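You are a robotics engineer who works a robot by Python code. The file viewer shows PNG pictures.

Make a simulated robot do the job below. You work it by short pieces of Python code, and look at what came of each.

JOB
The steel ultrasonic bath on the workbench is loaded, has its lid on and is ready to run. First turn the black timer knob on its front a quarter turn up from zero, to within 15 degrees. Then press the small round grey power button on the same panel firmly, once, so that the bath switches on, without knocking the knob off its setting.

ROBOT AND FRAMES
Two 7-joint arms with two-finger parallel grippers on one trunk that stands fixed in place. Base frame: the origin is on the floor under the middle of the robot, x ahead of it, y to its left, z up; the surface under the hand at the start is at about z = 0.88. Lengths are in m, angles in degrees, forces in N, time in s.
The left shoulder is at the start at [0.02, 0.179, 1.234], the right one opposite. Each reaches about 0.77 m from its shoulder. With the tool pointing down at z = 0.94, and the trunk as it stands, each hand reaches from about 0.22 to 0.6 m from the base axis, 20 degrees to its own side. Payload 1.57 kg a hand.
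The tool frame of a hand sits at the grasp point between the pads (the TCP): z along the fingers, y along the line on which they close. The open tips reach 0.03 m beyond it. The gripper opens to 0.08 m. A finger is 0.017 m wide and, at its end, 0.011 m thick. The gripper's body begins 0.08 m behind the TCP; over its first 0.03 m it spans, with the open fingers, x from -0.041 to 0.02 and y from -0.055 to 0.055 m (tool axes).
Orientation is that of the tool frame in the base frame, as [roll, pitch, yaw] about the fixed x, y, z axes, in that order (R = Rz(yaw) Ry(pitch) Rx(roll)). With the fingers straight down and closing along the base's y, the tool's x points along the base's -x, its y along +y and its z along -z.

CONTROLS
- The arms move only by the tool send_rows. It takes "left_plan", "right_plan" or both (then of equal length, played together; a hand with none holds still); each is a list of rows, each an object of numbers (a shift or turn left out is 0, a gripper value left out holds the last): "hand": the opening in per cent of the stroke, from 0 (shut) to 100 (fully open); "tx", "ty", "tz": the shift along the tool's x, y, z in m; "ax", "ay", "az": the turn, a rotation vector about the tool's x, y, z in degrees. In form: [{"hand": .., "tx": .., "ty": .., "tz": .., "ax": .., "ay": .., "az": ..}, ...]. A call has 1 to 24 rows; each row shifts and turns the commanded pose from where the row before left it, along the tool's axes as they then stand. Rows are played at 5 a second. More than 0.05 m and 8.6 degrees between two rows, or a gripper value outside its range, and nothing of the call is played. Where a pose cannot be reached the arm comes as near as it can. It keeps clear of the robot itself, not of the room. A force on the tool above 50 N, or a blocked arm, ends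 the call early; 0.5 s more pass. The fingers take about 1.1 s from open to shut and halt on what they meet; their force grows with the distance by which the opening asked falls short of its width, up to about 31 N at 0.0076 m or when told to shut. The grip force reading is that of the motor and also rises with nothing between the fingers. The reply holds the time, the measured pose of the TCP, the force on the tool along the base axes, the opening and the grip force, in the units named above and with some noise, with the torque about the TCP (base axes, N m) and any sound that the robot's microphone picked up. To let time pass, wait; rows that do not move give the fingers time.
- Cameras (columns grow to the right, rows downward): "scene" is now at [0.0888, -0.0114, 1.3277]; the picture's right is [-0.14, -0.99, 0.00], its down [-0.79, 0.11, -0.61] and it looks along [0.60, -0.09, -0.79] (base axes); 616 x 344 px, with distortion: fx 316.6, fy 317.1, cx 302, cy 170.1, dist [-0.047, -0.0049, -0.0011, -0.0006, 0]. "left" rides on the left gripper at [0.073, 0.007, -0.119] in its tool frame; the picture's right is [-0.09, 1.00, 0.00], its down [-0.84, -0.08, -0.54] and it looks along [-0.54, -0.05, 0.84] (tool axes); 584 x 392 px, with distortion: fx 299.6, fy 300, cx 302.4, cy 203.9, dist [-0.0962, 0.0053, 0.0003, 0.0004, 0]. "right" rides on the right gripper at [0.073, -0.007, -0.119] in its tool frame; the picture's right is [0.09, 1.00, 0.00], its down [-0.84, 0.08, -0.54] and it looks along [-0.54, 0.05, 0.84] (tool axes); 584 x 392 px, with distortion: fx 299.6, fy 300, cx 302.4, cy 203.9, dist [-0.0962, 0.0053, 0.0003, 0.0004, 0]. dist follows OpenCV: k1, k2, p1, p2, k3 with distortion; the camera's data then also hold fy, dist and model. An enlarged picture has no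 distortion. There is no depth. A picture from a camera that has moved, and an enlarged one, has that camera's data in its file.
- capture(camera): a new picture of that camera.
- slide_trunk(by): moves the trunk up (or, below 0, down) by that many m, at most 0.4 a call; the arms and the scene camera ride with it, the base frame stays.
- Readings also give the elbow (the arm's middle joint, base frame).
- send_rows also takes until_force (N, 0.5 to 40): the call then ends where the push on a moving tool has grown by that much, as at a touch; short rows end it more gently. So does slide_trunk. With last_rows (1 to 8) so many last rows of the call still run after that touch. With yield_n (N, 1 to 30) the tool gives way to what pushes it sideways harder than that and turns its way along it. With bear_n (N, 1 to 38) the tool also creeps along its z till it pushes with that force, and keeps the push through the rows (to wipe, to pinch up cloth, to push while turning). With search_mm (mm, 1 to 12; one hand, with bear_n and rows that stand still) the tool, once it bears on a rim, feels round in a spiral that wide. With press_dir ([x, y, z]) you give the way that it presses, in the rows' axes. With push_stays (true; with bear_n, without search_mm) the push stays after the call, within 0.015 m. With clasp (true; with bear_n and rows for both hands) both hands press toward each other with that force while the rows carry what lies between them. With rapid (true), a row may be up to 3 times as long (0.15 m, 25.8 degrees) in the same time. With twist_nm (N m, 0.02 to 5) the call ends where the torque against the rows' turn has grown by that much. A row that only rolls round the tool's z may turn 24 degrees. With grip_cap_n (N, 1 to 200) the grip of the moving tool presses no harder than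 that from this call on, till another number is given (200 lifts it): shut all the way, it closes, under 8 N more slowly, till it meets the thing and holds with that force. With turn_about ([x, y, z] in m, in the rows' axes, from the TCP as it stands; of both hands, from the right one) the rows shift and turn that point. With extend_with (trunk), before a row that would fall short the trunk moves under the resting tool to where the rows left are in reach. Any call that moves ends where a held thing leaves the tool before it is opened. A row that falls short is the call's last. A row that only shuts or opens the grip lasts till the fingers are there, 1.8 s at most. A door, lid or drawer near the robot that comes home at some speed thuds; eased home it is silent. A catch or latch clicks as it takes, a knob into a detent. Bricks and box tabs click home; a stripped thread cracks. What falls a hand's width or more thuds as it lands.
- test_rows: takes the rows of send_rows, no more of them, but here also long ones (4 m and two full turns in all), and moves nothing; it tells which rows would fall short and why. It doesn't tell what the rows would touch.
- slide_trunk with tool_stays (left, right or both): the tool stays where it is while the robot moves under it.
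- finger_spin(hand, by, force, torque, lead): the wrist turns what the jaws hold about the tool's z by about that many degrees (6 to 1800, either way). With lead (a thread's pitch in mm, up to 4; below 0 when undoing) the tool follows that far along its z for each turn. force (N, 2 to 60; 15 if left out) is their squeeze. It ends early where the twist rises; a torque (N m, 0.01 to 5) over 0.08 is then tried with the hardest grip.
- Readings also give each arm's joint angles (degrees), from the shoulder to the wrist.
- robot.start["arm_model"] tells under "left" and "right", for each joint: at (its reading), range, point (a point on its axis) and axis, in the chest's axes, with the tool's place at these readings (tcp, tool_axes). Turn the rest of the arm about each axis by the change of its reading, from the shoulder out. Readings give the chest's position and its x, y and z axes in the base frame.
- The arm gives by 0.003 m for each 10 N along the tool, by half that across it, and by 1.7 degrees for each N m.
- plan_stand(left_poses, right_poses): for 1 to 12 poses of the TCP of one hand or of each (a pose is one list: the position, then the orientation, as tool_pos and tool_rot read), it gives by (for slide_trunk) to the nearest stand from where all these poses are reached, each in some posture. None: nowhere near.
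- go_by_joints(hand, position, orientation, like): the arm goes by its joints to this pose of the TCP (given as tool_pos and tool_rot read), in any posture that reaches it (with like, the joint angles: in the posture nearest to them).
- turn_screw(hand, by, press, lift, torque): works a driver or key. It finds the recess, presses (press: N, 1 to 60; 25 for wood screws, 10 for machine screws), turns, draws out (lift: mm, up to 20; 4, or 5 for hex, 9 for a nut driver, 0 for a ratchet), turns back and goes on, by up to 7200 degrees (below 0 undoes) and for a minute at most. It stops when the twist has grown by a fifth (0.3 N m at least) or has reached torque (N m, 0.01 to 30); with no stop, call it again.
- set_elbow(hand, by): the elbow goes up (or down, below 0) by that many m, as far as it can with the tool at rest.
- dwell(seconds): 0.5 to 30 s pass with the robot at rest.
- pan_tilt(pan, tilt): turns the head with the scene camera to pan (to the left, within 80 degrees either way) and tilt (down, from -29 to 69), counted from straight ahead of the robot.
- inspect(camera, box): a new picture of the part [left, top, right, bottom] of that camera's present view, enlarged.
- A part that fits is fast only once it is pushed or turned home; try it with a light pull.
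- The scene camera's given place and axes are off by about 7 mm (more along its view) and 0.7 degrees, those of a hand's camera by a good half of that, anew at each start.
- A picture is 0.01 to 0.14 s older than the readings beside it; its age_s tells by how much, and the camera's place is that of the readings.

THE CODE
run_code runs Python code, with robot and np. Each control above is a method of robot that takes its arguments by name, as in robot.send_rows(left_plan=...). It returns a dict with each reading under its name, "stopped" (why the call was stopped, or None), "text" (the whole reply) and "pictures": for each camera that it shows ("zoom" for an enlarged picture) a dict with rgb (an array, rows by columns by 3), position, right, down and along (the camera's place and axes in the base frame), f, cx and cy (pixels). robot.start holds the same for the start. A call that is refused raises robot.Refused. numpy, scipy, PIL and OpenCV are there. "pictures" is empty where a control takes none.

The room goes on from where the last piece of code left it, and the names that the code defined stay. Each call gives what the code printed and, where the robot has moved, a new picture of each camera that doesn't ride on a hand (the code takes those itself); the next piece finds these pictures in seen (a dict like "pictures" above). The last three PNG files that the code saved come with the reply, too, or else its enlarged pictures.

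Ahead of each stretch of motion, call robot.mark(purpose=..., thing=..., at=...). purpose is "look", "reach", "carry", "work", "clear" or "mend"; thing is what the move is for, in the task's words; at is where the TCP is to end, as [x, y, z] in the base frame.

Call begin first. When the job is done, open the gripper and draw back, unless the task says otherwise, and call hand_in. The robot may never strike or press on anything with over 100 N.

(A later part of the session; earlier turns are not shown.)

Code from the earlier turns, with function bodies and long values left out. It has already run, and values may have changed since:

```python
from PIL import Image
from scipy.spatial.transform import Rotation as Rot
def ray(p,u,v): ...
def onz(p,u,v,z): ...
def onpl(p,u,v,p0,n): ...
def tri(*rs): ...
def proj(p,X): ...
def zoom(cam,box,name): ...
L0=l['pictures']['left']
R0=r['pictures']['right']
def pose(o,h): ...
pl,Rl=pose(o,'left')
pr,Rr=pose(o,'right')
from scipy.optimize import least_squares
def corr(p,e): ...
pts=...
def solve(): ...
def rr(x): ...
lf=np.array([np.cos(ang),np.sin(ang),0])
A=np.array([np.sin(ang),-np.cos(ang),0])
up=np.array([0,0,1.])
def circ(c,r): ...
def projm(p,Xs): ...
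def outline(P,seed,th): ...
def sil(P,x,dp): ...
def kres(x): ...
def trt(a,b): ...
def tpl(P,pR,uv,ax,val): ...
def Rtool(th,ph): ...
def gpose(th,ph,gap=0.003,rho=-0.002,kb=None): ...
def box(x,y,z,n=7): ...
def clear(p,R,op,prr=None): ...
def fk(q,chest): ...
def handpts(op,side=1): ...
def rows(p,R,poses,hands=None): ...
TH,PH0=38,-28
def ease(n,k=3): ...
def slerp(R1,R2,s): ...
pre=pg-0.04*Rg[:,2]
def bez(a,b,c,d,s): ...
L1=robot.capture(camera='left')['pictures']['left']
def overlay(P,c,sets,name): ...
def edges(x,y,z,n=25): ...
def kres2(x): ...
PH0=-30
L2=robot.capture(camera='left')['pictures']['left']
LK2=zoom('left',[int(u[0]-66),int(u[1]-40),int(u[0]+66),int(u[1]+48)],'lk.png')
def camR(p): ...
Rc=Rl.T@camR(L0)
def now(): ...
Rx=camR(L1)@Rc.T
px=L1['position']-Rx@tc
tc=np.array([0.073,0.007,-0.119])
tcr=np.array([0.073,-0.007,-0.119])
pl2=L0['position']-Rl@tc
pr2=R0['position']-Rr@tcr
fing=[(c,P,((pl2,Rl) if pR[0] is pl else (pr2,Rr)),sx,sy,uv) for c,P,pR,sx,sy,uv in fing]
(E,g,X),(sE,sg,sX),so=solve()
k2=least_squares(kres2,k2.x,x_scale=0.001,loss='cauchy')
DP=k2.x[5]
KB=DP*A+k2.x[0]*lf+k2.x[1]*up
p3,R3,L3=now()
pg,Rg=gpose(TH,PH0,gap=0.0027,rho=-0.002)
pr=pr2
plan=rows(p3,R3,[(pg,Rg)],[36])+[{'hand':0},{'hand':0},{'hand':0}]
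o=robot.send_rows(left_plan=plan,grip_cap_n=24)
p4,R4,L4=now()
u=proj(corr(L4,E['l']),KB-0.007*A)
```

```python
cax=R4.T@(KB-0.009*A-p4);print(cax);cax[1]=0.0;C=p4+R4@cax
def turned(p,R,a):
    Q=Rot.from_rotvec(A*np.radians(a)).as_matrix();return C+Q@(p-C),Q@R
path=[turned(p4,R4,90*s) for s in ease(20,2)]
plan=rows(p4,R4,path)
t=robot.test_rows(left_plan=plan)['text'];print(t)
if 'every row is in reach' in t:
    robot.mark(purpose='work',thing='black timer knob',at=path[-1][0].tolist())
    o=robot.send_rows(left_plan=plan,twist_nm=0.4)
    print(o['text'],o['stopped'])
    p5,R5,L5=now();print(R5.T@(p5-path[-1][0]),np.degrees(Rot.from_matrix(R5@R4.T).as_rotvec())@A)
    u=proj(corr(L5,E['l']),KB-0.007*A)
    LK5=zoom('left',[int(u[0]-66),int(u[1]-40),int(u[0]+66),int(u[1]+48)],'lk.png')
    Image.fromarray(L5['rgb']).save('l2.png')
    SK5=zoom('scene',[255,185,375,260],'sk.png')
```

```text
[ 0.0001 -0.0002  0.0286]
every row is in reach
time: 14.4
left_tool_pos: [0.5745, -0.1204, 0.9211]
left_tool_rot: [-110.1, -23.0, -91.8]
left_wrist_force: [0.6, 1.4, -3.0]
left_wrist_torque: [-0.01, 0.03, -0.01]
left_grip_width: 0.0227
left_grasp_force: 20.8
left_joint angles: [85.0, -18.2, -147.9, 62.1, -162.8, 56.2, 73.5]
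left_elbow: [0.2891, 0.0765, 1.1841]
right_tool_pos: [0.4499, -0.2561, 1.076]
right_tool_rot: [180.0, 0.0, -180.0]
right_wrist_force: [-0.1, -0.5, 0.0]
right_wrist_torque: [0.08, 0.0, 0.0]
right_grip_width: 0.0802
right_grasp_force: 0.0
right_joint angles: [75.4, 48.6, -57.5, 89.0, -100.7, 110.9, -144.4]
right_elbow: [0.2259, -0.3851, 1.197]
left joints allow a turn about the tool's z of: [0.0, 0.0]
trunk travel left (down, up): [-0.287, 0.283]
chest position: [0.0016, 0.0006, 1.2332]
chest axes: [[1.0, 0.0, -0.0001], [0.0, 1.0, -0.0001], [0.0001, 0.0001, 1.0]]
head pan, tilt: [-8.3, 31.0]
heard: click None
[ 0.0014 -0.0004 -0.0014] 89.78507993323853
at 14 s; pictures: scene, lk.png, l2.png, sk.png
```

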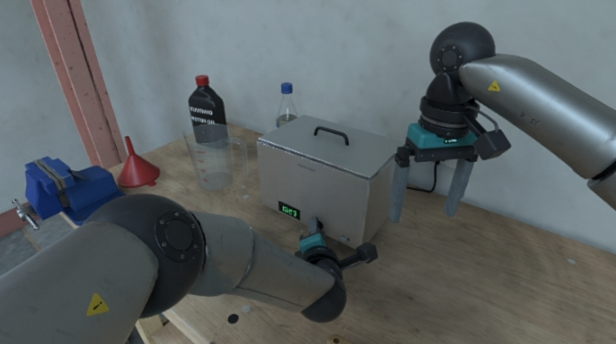

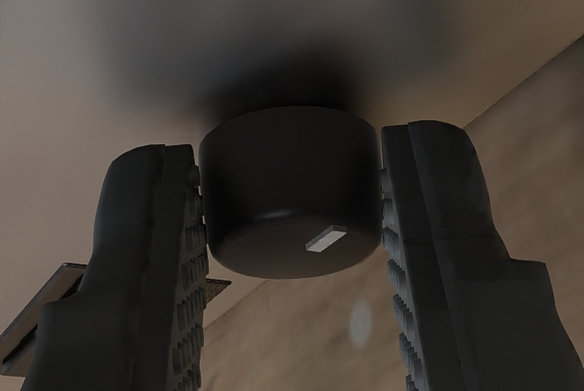

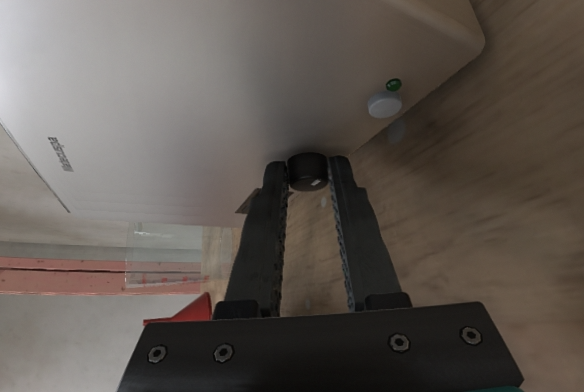

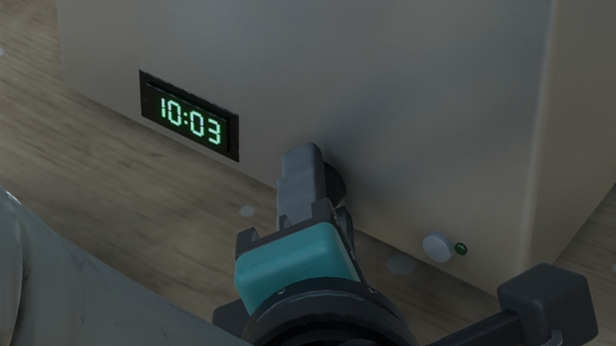

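```python
LB5=zoom('left',[340,65,430,125],'lb.png')
overlay(LB5,'l',[(circ(X['btn'],.0066),(255,0,0)),([X['btn']],(255,0,0))],'lb.png')
BT=X['btn'].copy()
edge=np.array([.008,0,.0295])
def knobclear(p,R,op):
    h=op/2
    W=np.vstack([box((-.0085,.0085),(s*h,s*(h+.011)),(0,.03),13) for s in (1,-1)])@R.T+p-KB
    ax=-W@A;rd=np.linalg.norm(W+np.outer(ax,A),axis=1)-.0113;da=ax-.018
    return np.where((rd>0)|(da>0),np.hypot(np.maximum(rd,0),np.maximum(da,0)),np.maximum(rd,da)).min()
Rb=Rtool(30,15)
rad5=Rot.from_rotvec(A*np.radians(60)).apply(up)
e0=p5+R5@edge
e1=e0-0.022*A+0.006*rad5
seg1=[(p5,R5)]*2+[(e0+(e1-e0)*s-R5@edge,R5) for s in (0.15,0.42,0.72,1)]
h1=[40]*len(seg1)
e2=BT-0.010*A
ss=ease(10,1)
seg2=[];h2=[]
for s in ss:
    R=slerp(R5,Rb,s);seg2.append((bez(e1,e1-0.015*A+0.008*rad5,e2-0.022*A,e2,s)-R@edge,R));h2.append(40 if s<0.2 else 0)
for (p,R),h in zip(seg1+seg2,h1+h2):
    print(p,h,(np.min(list(clear(p,R,.032).values()),0)*1e3).round(),round(knobclear(p,R,h*.0008)*1e3,1),round(knobclear(p,R,.032)*1e3,1))
press=[(BT+0.004*A-Rb@edge,Rb)]
print(robot.test_rows(left_plan=rows(p5,R5,seg1+seg2+press,h1+h2+[0]))['text'])
```

```text
[ 0.5734 -0.1205  0.9216] 40 [ 5. 76.  3. 30.] 4.4 4.4
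[ 0.5734 -0.1205  0.9216] 40 [ 5. 76.  3. 30.] 4.4 4.4
[ 0.5705 -0.1187  0.9221] 40 [ 6. 76.  6. 30.] 4.4 4.4
[ 0.5653 -0.1155  0.9229] 40 [ 7. 76. 12. 31.] 4.6 4.6
[ 0.5596 -0.112   0.9238] 40 [ 8. 76. 19. 33.] 7.5 7.5
[ 0.5542 -0.1087  0.9246] 40 [ 8. 76. 25. 36.] 11.8 11.8
[ 0.551  -0.1076  0.9255] 40 [ 9. 74. 28. 36.] 14.3 14.3
[ 0.5459 -0.1079  0.9258] 40 [ 9. 73. 31. 40.] 16.9 16.9
[ 0.5407 -0.1101  0.925 ] 0 [ 9. 73. 33. 43.] 18.7 19.0
[ 0.5359 -0.114   0.9235] 0 [ 7. 74. 33. 45.] 21.6 20.6
[ 0.5317 -0.119   0.9216] 0 [ 6. 75. 32. 46.] 24.6 20.7
[ 0.5287 -0.1247  0.9194] 0 [ 5. 77. 30. 46.] 28.0 20.3
[ 0.5271 -0.1308  0.9172] 0 [ 4. 79. 27. 46.] 31.5 20.3
[ 0.5274 -0.1367  0.9153] 0 [ 4. 81. 23. 47.] 34.8 20.7
[ 0.5299 -0.142   0.9141] 0 [ 4. 81. 17. 49.] 37.1 21.5
[ 0.533  -0.1451  0.9137] 0 [ 5. 79. 13. 52.] 37.9 21.9
left hand would fall short: row 4, 9, 11, 13, 15 (row 4: joint 3, 5 at its end (1 is at the shoulder); short by 0.008 m and 1.0 degrees; another posture of the arm reaches the last pose; with extend_with the robot looks for a place from which the rows are in reach)
at 14 s; pictures: scene, lb.png
```

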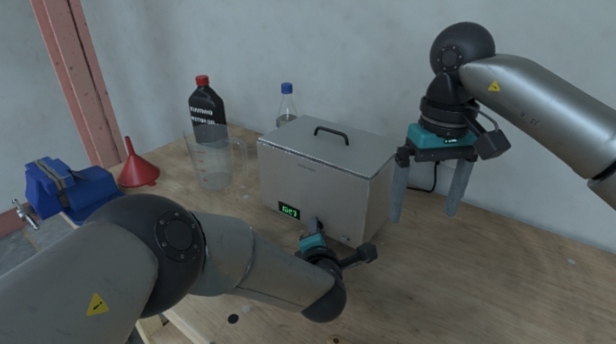

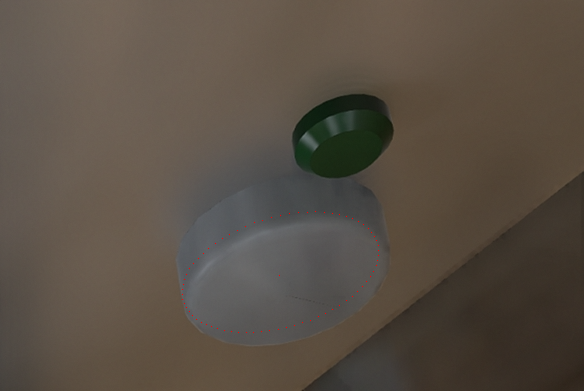

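```python
q5=np.array(o['left_joint angles']);ch=np.array(o['chest position'])
pf,Rf,J=fk(q5,ch);print(pf-p5)
def ik(p,R,q0,j3=None):
    def f(q):
        a,b,_=fk(q,ch);r=np.r_[(a-(pf-p5)-p)*1000,np.degrees(Rot.from_matrix(R.T@b).as_rotvec())*3]
        return np.r_[r,(q[2]-j3)] if j3 is not None else np.r_[r,(q-q0)*0.02]
    return least_squares(f,q0).x
q=q5
for j3 in (-147,-140,-130,-120,-100,-80,-60):
    q=ik(p5,R5,q,j3);print(q.round(1),fk(q,ch)[2][3])
def build(dph,thb,phb,lift=0.003,n=10):
    Rb=Rtool(thb,phb)
    seg1=[(p5,R5)]*2
    for s in (0.15,0.42,0.72,1):
        p,R=turned(p5,R5,-dph*s);seg1.append((p-0.022*s*A+lift*s*s*up,R))
    pa,Ra=seg1[-1];e1=pa+Ra@edge;e2=BT-0.010*A
    seg2=[];h2=[]
    for s in ease(n,1):
        R=slerp(Ra,Rb,s);seg2.append((bez(e1,e1-0.014*A-0.005*lf+0.004*up,e2-0.022*A+0.004*up,e2,s)-R@edge,R));h2.append(40 if s<0.1 else 0)
    return seg1,[40]*6,seg2,h2,Rb
for dph,thb,phb in [(8,30,15),(15,30,15),(15,35,5),(22,35,5),(22,38,0)]:
    seg1,h1,seg2,h2,Rb=build(dph,thb,phb)
    print(dph,thb,phb,robot.test_rows(left_plan=rows(p5,R5,seg1+seg2+[(BT+0.004*A-Rb@edge,Rb)],h1+h2+[0]))['text'])
    q=q5
    for i,(p,R) in enumerate(seg1+seg2):
        q=ik(p,R,q)
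        if i in (3,5,9,15): print('   ',q.round(1))
```

```text
[ 0.0025  0.0004 -0.0006]
[  84.7  -17.8 -147.    62.  -163.    56.4   72.5] [0.2907 0.0759 1.1843]
[  81.9  -14.3 -140.    62.  -167.6   57.6   67. ] [0.2935 0.0903 1.1729]
[  77.4   -9.9 -130.    62.  -174.1   58.7   59.2] [0.2941 0.1085 1.1539]
[  72.4   -6.4 -120.    62.  -180.5   59.    51.5] [0.2906 0.123  1.1331]
[  61.3   -2.4 -100.    62.  -193.    57.5   36.7] [0.2735 0.14   1.0898]
[  49.7   -2.4  -80.    62.  -204.8   53.5   22.3] [0.2459 0.14   1.0496]
[  38.6   -6.4  -60.    62.  -215.9   47.     8.1] [0.2117 0.123  1.0181]
8 30 15 left hand would fall short: row 7, 9, 11, 13, 15, 16 (row 7: joint 3, 5 at its end (1 is at the shoulder); short by 0.004 m and 3.0 degrees; another posture of the arm reaches the last pose; with extend_with the robot looks for a place from which the rows are in reach)
    [  87.3  -15.9 -146.5   67.1 -163.    56.2   75.8]
    [  90.3  -12.4 -144.6   73.8 -163.8   55.7   79. ]
    [  91.1   -5.6 -139.3   80.8 -170.3   50.2   88.6]
    [  83.9    0.3 -129.3   75.6 -181.8   34.2  101.7]
15 30 15 left hand would fall short: row 8, 10, 12, 13, 14, 16 (row 8: joint 3, 5 at its end (1 is at the shoulder); short by 0.006 m and 4.0 degrees; another posture of the arm reaches the last pose; with extend_with the robot looks for a place from which the rows are in reach)
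    [  88.1  -14.7 -145.3   68.2 -162.8   54.3   76.8]
    [  91.6   -9.3 -142.    75.4 -163.5   50.7   81.2]
    [  91.1   -3.3 -137.3   81.3 -170.5   46.8   89.4]
    [  83.4    0.7 -128.5   75.6 -181.7   34.2  100.6]
15 35 5 left hand would fall short: row 8, 10, 11, 13 (row 8: joint 3, 5 at its end (1 is at the shoulder); short by 0.003 m and 2.0 degrees; another posture of the arm reaches the last pose; with extend_with the robot looks for a place from which the rows are in reach)
    [  88.1  -14.7 -145.3   68.2 -162.8   54.3   76.8]
    [  91.6   -9.3 -142.    75.4 -163.5   50.7   81.2]
    [  92.2   -2.6 -136.1   81.1 -166.2   43.2   88.4]
    [  85.4    1.9 -126.6   73.9 -168.5   24.4   96.6]
22 35 5 left hand would fall short: row 10, 12 (row 10: joint 3, 5 at its end (1 is at the shoulder); short by 0.007 m and 4.0 degrees; another posture of the arm reaches the last pose; with extend_with the robot looks for a place from which the rows are in reach)
    [  88.9  -13.5 -144.1   69.1 -162.6   52.3   77.8]
    [  92.5   -6.2 -139.5   76.4 -163.1   45.2   83. ]
    [  92.    -0.5 -134.4   81.1 -166.    39.5   89. ]
    [  85.2    2.1 -126.1   73.9 -168.2   24.5   95.8]
22 38 0 every row is in reach
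    [  88.9  -13.5 -144.1   69.1 -162.6   52.3   77.8]
    [  92.5   -6.2 -139.5   76.4 -163.1   45.2   83. ]
    [  92.8   -0.4 -134.2   80.8 -163.    37.3   88.2]
    [  87.6    1.3 -128.    71.9 -158.3   18.3   93.3]
at 14 s; pictures: scene
```

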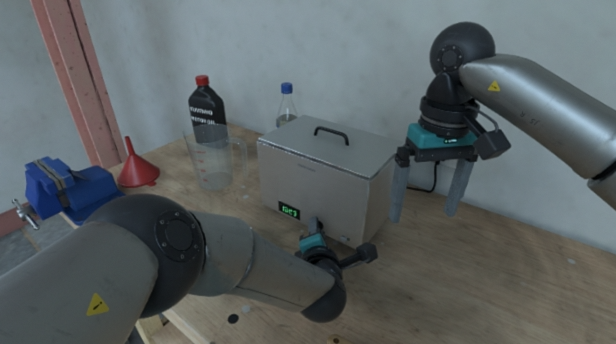

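```python
def build(dph,thb,phb,lift=0.003,n=9):
    Rb=Rtool(thb,phb)
    seg1=[(p5,R5)]*2
    for s in ease(6,1):
        p,R=turned(p5,R5,-dph*s);seg1.append((p-0.022*s*A+lift*s*s*up,R))
    pa,Ra=seg1[-1];e1=pa+Ra@edge;e2=BT-0.010*A
    seg2=[];h2=[]
    for s in ease(n,1):
        R=slerp(Ra,Rb,1-(1-s)**1.3);seg2.append((bez(e1,e1-0.010*A-0.008*lf+0.003*up,e2-0.018*A+0.004*up,e2,s)-R@edge,R));h2.append(40 if s<0.1 else 0)
    return seg1,[40]*len(seg1),seg2,h2,Rb
seg1,h1,seg2,h2,Rb=build(28,40,-3)
print(robot.test_rows(left_plan=rows(p5,R5,seg1+seg2+[(BT+0.004*A-Rb@edge,Rb)],h1+h2+[0]))['text'])
q=q5
for (p,R),h in zip(seg1+seg2+[(BT+0.003*A-Rb@edge,Rb)],h1+h2+[0]):
    q=ik(p,R,q)
    print(h,(np.min(list(clear(p,R,.032).values()),0)*1e3).round(),round(knobclear(p,R,h*.0008)*1e3,1),round(knobclear(p,R,.032)*1e3,1),q.round())
```

```text
every row is in reach
40 [ 5. 76.  3. 30.] 4.4 4.4 [  85.  -18. -148.   62. -162.   56.   73.]
40 [ 5. 76.  3. 30.] 4.4 4.4 [  85.  -18. -148.   62. -162.   56.   73.]
40 [ 6. 73.  6. 25.] 4.4 4.4 [  87.  -17. -146.   65. -162.   55.   75.]
40 [ 7. 69. 10. 27.] 4.2 4.2 [  88.  -14. -144.   68. -162.   52.   77.]
40 [ 9. 65. 14. 29.] 4.2 4.2 [  90.  -11. -142.   71. -163.   49.   80.]
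40 [11. 62. 18. 32.] 5.2 5.2 [  91.   -8. -140.   73. -163.   46.   82.]
40 [13. 58. 22. 42.] 7.3 7.3 [  92.   -5. -139.   75. -163.   43.   83.]
40 [15. 56. 25. 47.] 9.4 9.4 [  93.   -4. -138.   77. -163.   40.   84.]
40 [17. 55. 27. 50.] 12.0 12.0 [  93.   -2. -136.   78. -162.   38.   85.]
0 [18. 56. 29. 55.] 11.6 12.3 [  93.   -0. -135.   78. -161.   34.   87.]
0 [19. 58. 30. 60.] 13.1 12.7 [  93.    1. -133.   79. -160.   31.   88.]
0 [18. 61. 30. 63.] 15.8 12.2 [  93.    2. -132.   79. -158.   28.   89.]
0 [18. 65. 29. 65.] 21.1 11.3 [  92.    2. -131.   78. -157.   25.   90.]
0 [17. 70. 26. 67.] 27.7 13.3 [  91.    2. -130.   77. -156.   22.   90.]
0 [16. 72. 22. 69.] 33.7 17.9 [  90.    2. -130.   75. -154.   19.   91.]
0 [13. 73. 17. 72.] 37.7 21.8 [  90.    1. -130.   72. -152.   16.   91.]
0 [12. 74. 13. 74.] 38.3 22.4 [  90.    0. -131.   70. -151.   14.   92.]
0 [12. 78. -0. 73.] 38.2 22.2 [  90.   -4. -134.   65. -148.   11.   92.]
at 14 s; pictures: scene
```

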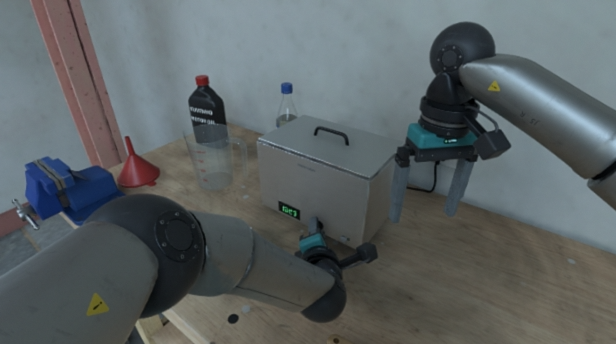

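```python
robot.mark(purpose='clear',thing='black timer knob',at=seg1[-1][0].tolist())
plan=rows(p5,R5,seg1,h1);plan[0]={'hand':40};plan[1]={'hand':40}
o=robot.send_rows(left_plan=plan)
pa,Ra=pose(o,'left');print(o['stopped'],pa-seg1[-1][0],o['left_joint angles'],o['left_grip_width'],o['text'][-60:])
if o['stopped'] is None and np.linalg.norm(pa-seg1[-1][0])<0.007:
    robot.mark(purpose='reach',thing='grey power button',at=(BT-Rb@edge).tolist())
    o=robot.send_rows(left_plan=rows(*seg1[-1],seg2,h2))
print(o['text'])
p6,R6,L6=now();e=p6+R6@edge-BT;print('edge rel button A,lf,up',e@A,e@lf,e@up)
Image.fromarray(L6['rgb']).save('l2.png')
u=proj(corr(L6,E['l']),BT)
LB6=zoom('left',[int(u[0]-66),int(u[1]-35),int(u[0]+66),int(u[1]+53)],'lk.png')
SK6=zoom('scene',[265,192,375,260],'sk.png')
```

```text
None [-0.0003  0.0005 -0.0023] [96.2, -8.6, -146.0, 76.7, -163.9, 39.1, 94.7] 0.0316 0.0003], [0.0001, 0.0003, 1.0]]
head pan, tilt: [-8.3, 31.0]
time: 18.8
left_tool_pos: [0.5361, -0.1442, 0.9163]
left_tool_rot: [177.3, -50.4, -43.8]
left_wrist_force: [-0.6, 0.1, -0.2]
left_wrist_torque: [0.03, 0.0, -0.01]
left_grip_width: 0.0001
left_grasp_force: 3.4
left_joint angles: [83.4, 4.3, -120.1, 70.4, -141.8, 18.1, 69.6]
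left_elbow: [0.31, 0.1771, 1.1877]
right_tool_pos: [0.4498, -0.2563, 1.0761]
right_tool_rot: [180.0, 0.0, -180.0]
right_wrist_force: [0.6, 0.1, -0.4]
right_wrist_torque: [-0.02, -0.01, 0.02]
right_grip_width: 0.0802
right_grasp_force: 0.1
right_joint angles: [75.3, 48.7, -57.5, 89.0, -100.8, 110.8, -144.4]
right_elbow: [0.2259, -0.3851, 1.197]
left joints allow a turn about the tool's z of: [280.0, -180.0]
trunk travel left (down, up): [-0.287, 0.283]
chest position: [-0.0006, -0.0003, 1.2346]
chest axes: [[1.0, 0.0, 0.0], [0.0, 1.0, 0.0001], [0.0, -0.0001, 1.0]]
head pan, tilt: [-8.3, 31.0]
edge rel button A,lf,up -0.011191353219564864 0.0007731517526517408 -0.002085105863515513
at 19 s; pictures: scene, l2.png, lk.png, sk.png
```

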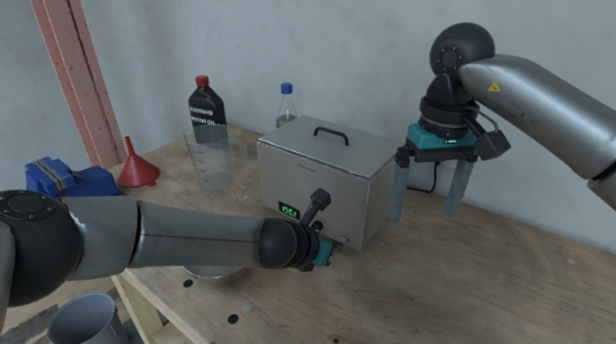

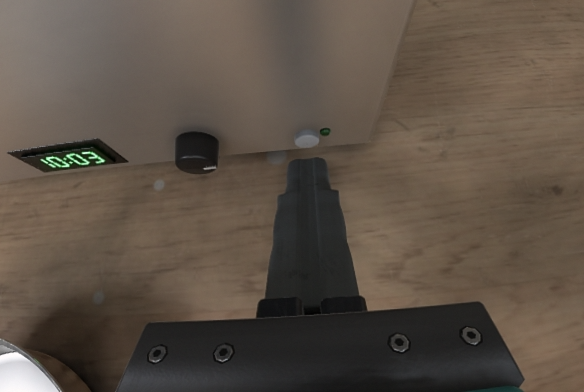

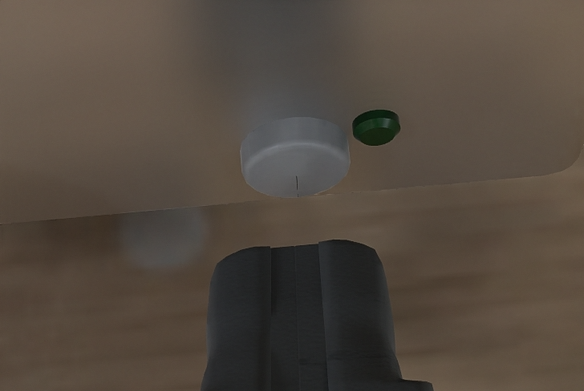

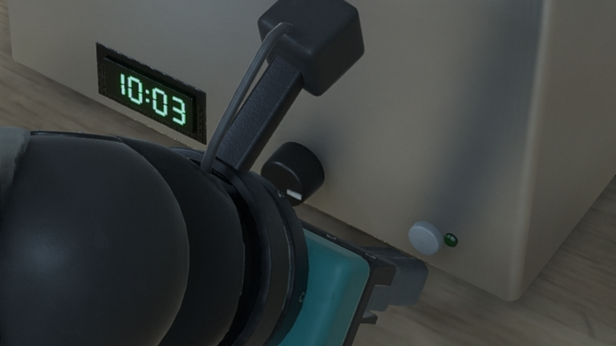

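```python
e0=p6+R6@edge;ea=BT-0.002*A+0.0003*lf
es=[e0+(ea-e0)*s for s in (0.3,0.7,1)]+[ea+0.001*i*A for i in range(1,12)]
es+=[es[-1],es[-1]-0.006*A,es[-1]-0.016*A]
plan=rows(p6,R6,[(x-R6@edge,R6) for x in es])
t=robot.test_rows(left_plan=plan)['text'];print(t)
if 'every row is in reach' in t:
    robot.mark(purpose='work',thing='grey power button',at=(BT+0.003*A-R6@edge).tolist())
    o=robot.send_rows(left_plan=plan,until_force=11,last_rows=3)
    print(o['text'],o['stopped'])
    p7,R7,L7=now();e=p7+R7@edge-BT;print('edge rel button A,lf,up',e@A,e@lf,e@up)
    Image.fromarray(L7['rgb']).save('l2.png')
    u=proj(corr(L7,E['l']),BT)
    LB7=zoom('left',[int(u[0]-66),int(u[1]-35),int(u[0]+66),int(u[1]+53)],'lk.png')
    SK7=zoom('scene',[265,192,375,260],'sk.png')
```

```text
every row is in reach
time: 22.7
left_tool_pos: [0.5323, -0.1425, 0.9176]
left_tool_rot: [177.3, -50.4, -43.7]
left_wrist_force: [0.0, -0.1, 0.4]
left_wrist_torque: [0.05, -0.02, -0.02]
left_grip_width: 0.0001
left_grasp_force: 3.2
left_joint angles: [82.9, 5.5, -118.5, 72.2, -142.6, 19.5, 68.9]
left_elbow: [0.3081, 0.1798, 1.1839]
right_tool_pos: [0.4499, -0.2564, 1.076]
right_tool_rot: [180.0, 0.0, -180.0]
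right_wrist_force: [0.8, -0.5, -0.2]
right_wrist_torque: [0.03, 0.0, -0.01]
right_grip_width: 0.0802
right_grasp_force: 0.0
right_joint angles: [75.3, 48.7, -57.5, 89.0, -100.7, 110.8, -144.4]
right_elbow: [0.2259, -0.3851, 1.197]
left joints allow a turn about the tool's z of: [280.0, -180.0]
a touch in row 11; it went on from row 15
trunk travel left (down, up): [-0.288, 0.282]
chest position: [-0.0006, -0.0004, 1.2346]
chest axes: [[1.0, 0.0, 0.0], [0.0, 1.0, 0.0002], [0.0, -0.0002, 1.0]]
head pan, tilt: [-8.3, 31.0]
heard: click None
edge rel button A,lf,up -0.01383628518855014 0.00022283313183693752 -0.0012269526066287506
at 23 s; pictures: scene, l2.png, lk.png, sk.png
```

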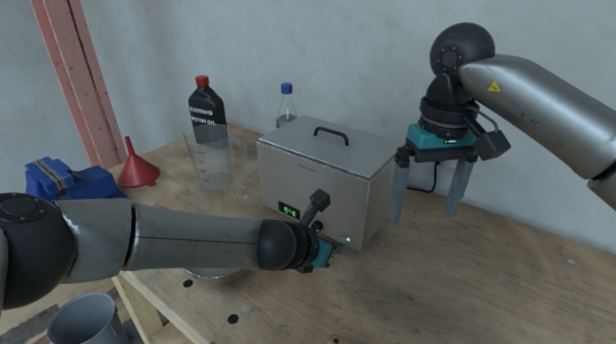

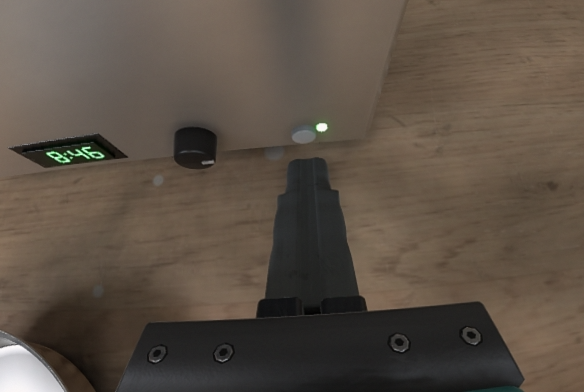

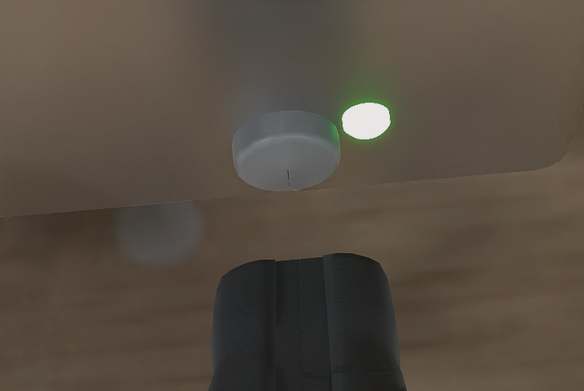

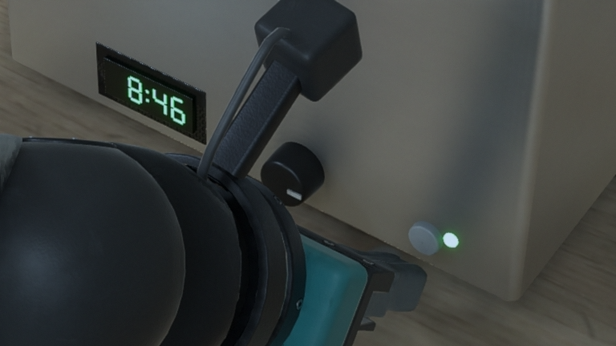

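```python
goal=p7-0.09*A+0.07*up+0.025*lf
path=[(p7+(goal-p7)*s,R7) for s in ease(7,1)];hh=[0,0,100,100,100,100,100]
plan=rows(p7,R7,path,hh)
cl=np.min([np.min(list(clear(p,R,h*.0008).values()),0) for (p,R),h in zip(path,hh)],0);kc=min(knobclear(p,R,h*.0008) for (p,R),h in zip(path,hh))
t=robot.test_rows(left_plan=plan)['text'];print(t,cl,kc)
if 'every row is in reach' in t and cl.min()>0.01 and kc>0.015:
    robot.mark(purpose='clear',thing='grey power button',at=goal.tolist())
    o=robot.send_rows(left_plan=plan);print(o['text'])
    ZK8=zoom('scene',[300,210,365,250],'zk.png')
    SK8=zoom('scene',[235,105,415,260],'sk.png')
    p8,R8,L8=now()
    u=proj(corr(L8,E['l']),KB)
    LK8=zoom('left',[int(u[0]-135),max(0,int(u[1]-80)),int(u[0]+105),max(0,int(u[1]-80))+160],'lk.png')
    for a in (75,90,105):
        Q=Rot.from_rotvec(A*np.radians(a)).as_matrix();m=KB+Q@((X['ptop']+X['pbot'])/2-KB)
        print(a,proj(corr(ZK8,E['s']),m),proj(corr(SK7,E['s']),m),proj(corr(LK8,E['l']),m))
```

```text
every row is in reach [0.0189 0.0534 0.026  0.0765] 0.036607821165833575
time: 24.5
left_tool_pos: [0.4861, -0.0609, 0.9876]
left_tool_rot: [177.7, -50.5, -43.8]
left_wrist_force: [-0.3, 0.7, 0.3]
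left_wrist_torque: [0.04, -0.01, 0.0]
left_grip_width: 0.08
left_grasp_force: 0.0
left_joint angles: [92.9, 27.0, -116.1, 103.4, -145.5, 28.9, 70.2]
left_elbow: [0.2922, 0.2882, 1.2375]
right_tool_pos: [0.4499, -0.2563, 1.076]
right_tool_rot: [180.0, 0.0, -180.0]
right_wrist_force: [-0.3, -0.3, 0.2]
right_wrist_torque: [0.03, 0.01, 0.01]
right_grip_width: 0.0802
right_grasp_force: 0.1
right_joint angles: [75.4, 48.6, -57.5, 89.0, -100.7, 110.9, -144.4]
right_elbow: [0.2259, -0.3851, 1.197]
left joints allow a turn about the tool's z of: [270.0, -190.0]
trunk travel left (down, up): [-0.288, 0.282]
chest position: [-0.0012, 0.0001, 1.2346]
chest axes: [[1.0, 0.0, 0.0], [0.0, 1.0, 0.0001], [0.0, -0.0001, 1.0]]
head pan, tilt: [-8.3, 31.0]
75 [176.8904 168.5752] [293.6871 191.4204] [359.3753 246.0529]
90 [177.7188 175.5289] [294.1751 195.5077] [360.9501 249.3365]
105 [176.6638 181.5717] [293.5555 199.0589] [361.1262 252.7127]
at 24 s; pictures: scene, zk.png, sk.png, lk.png
```

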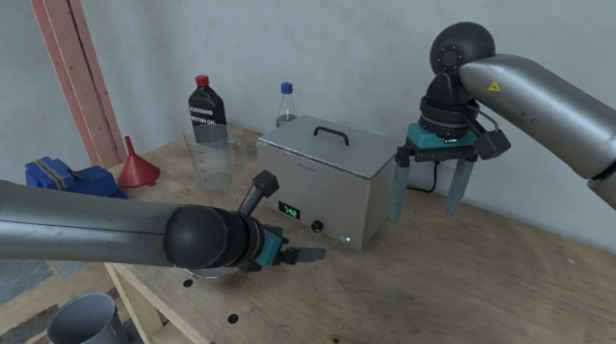

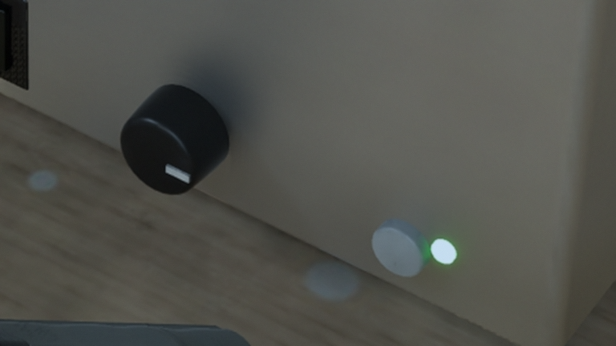

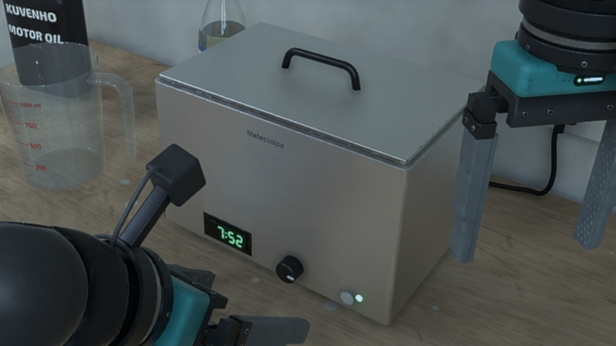

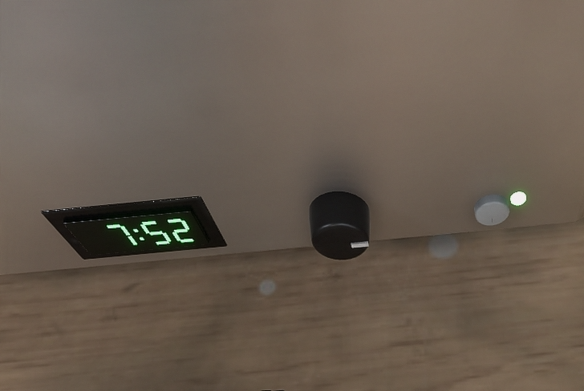

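Request:
hand_in()

```text
Handed in.
```

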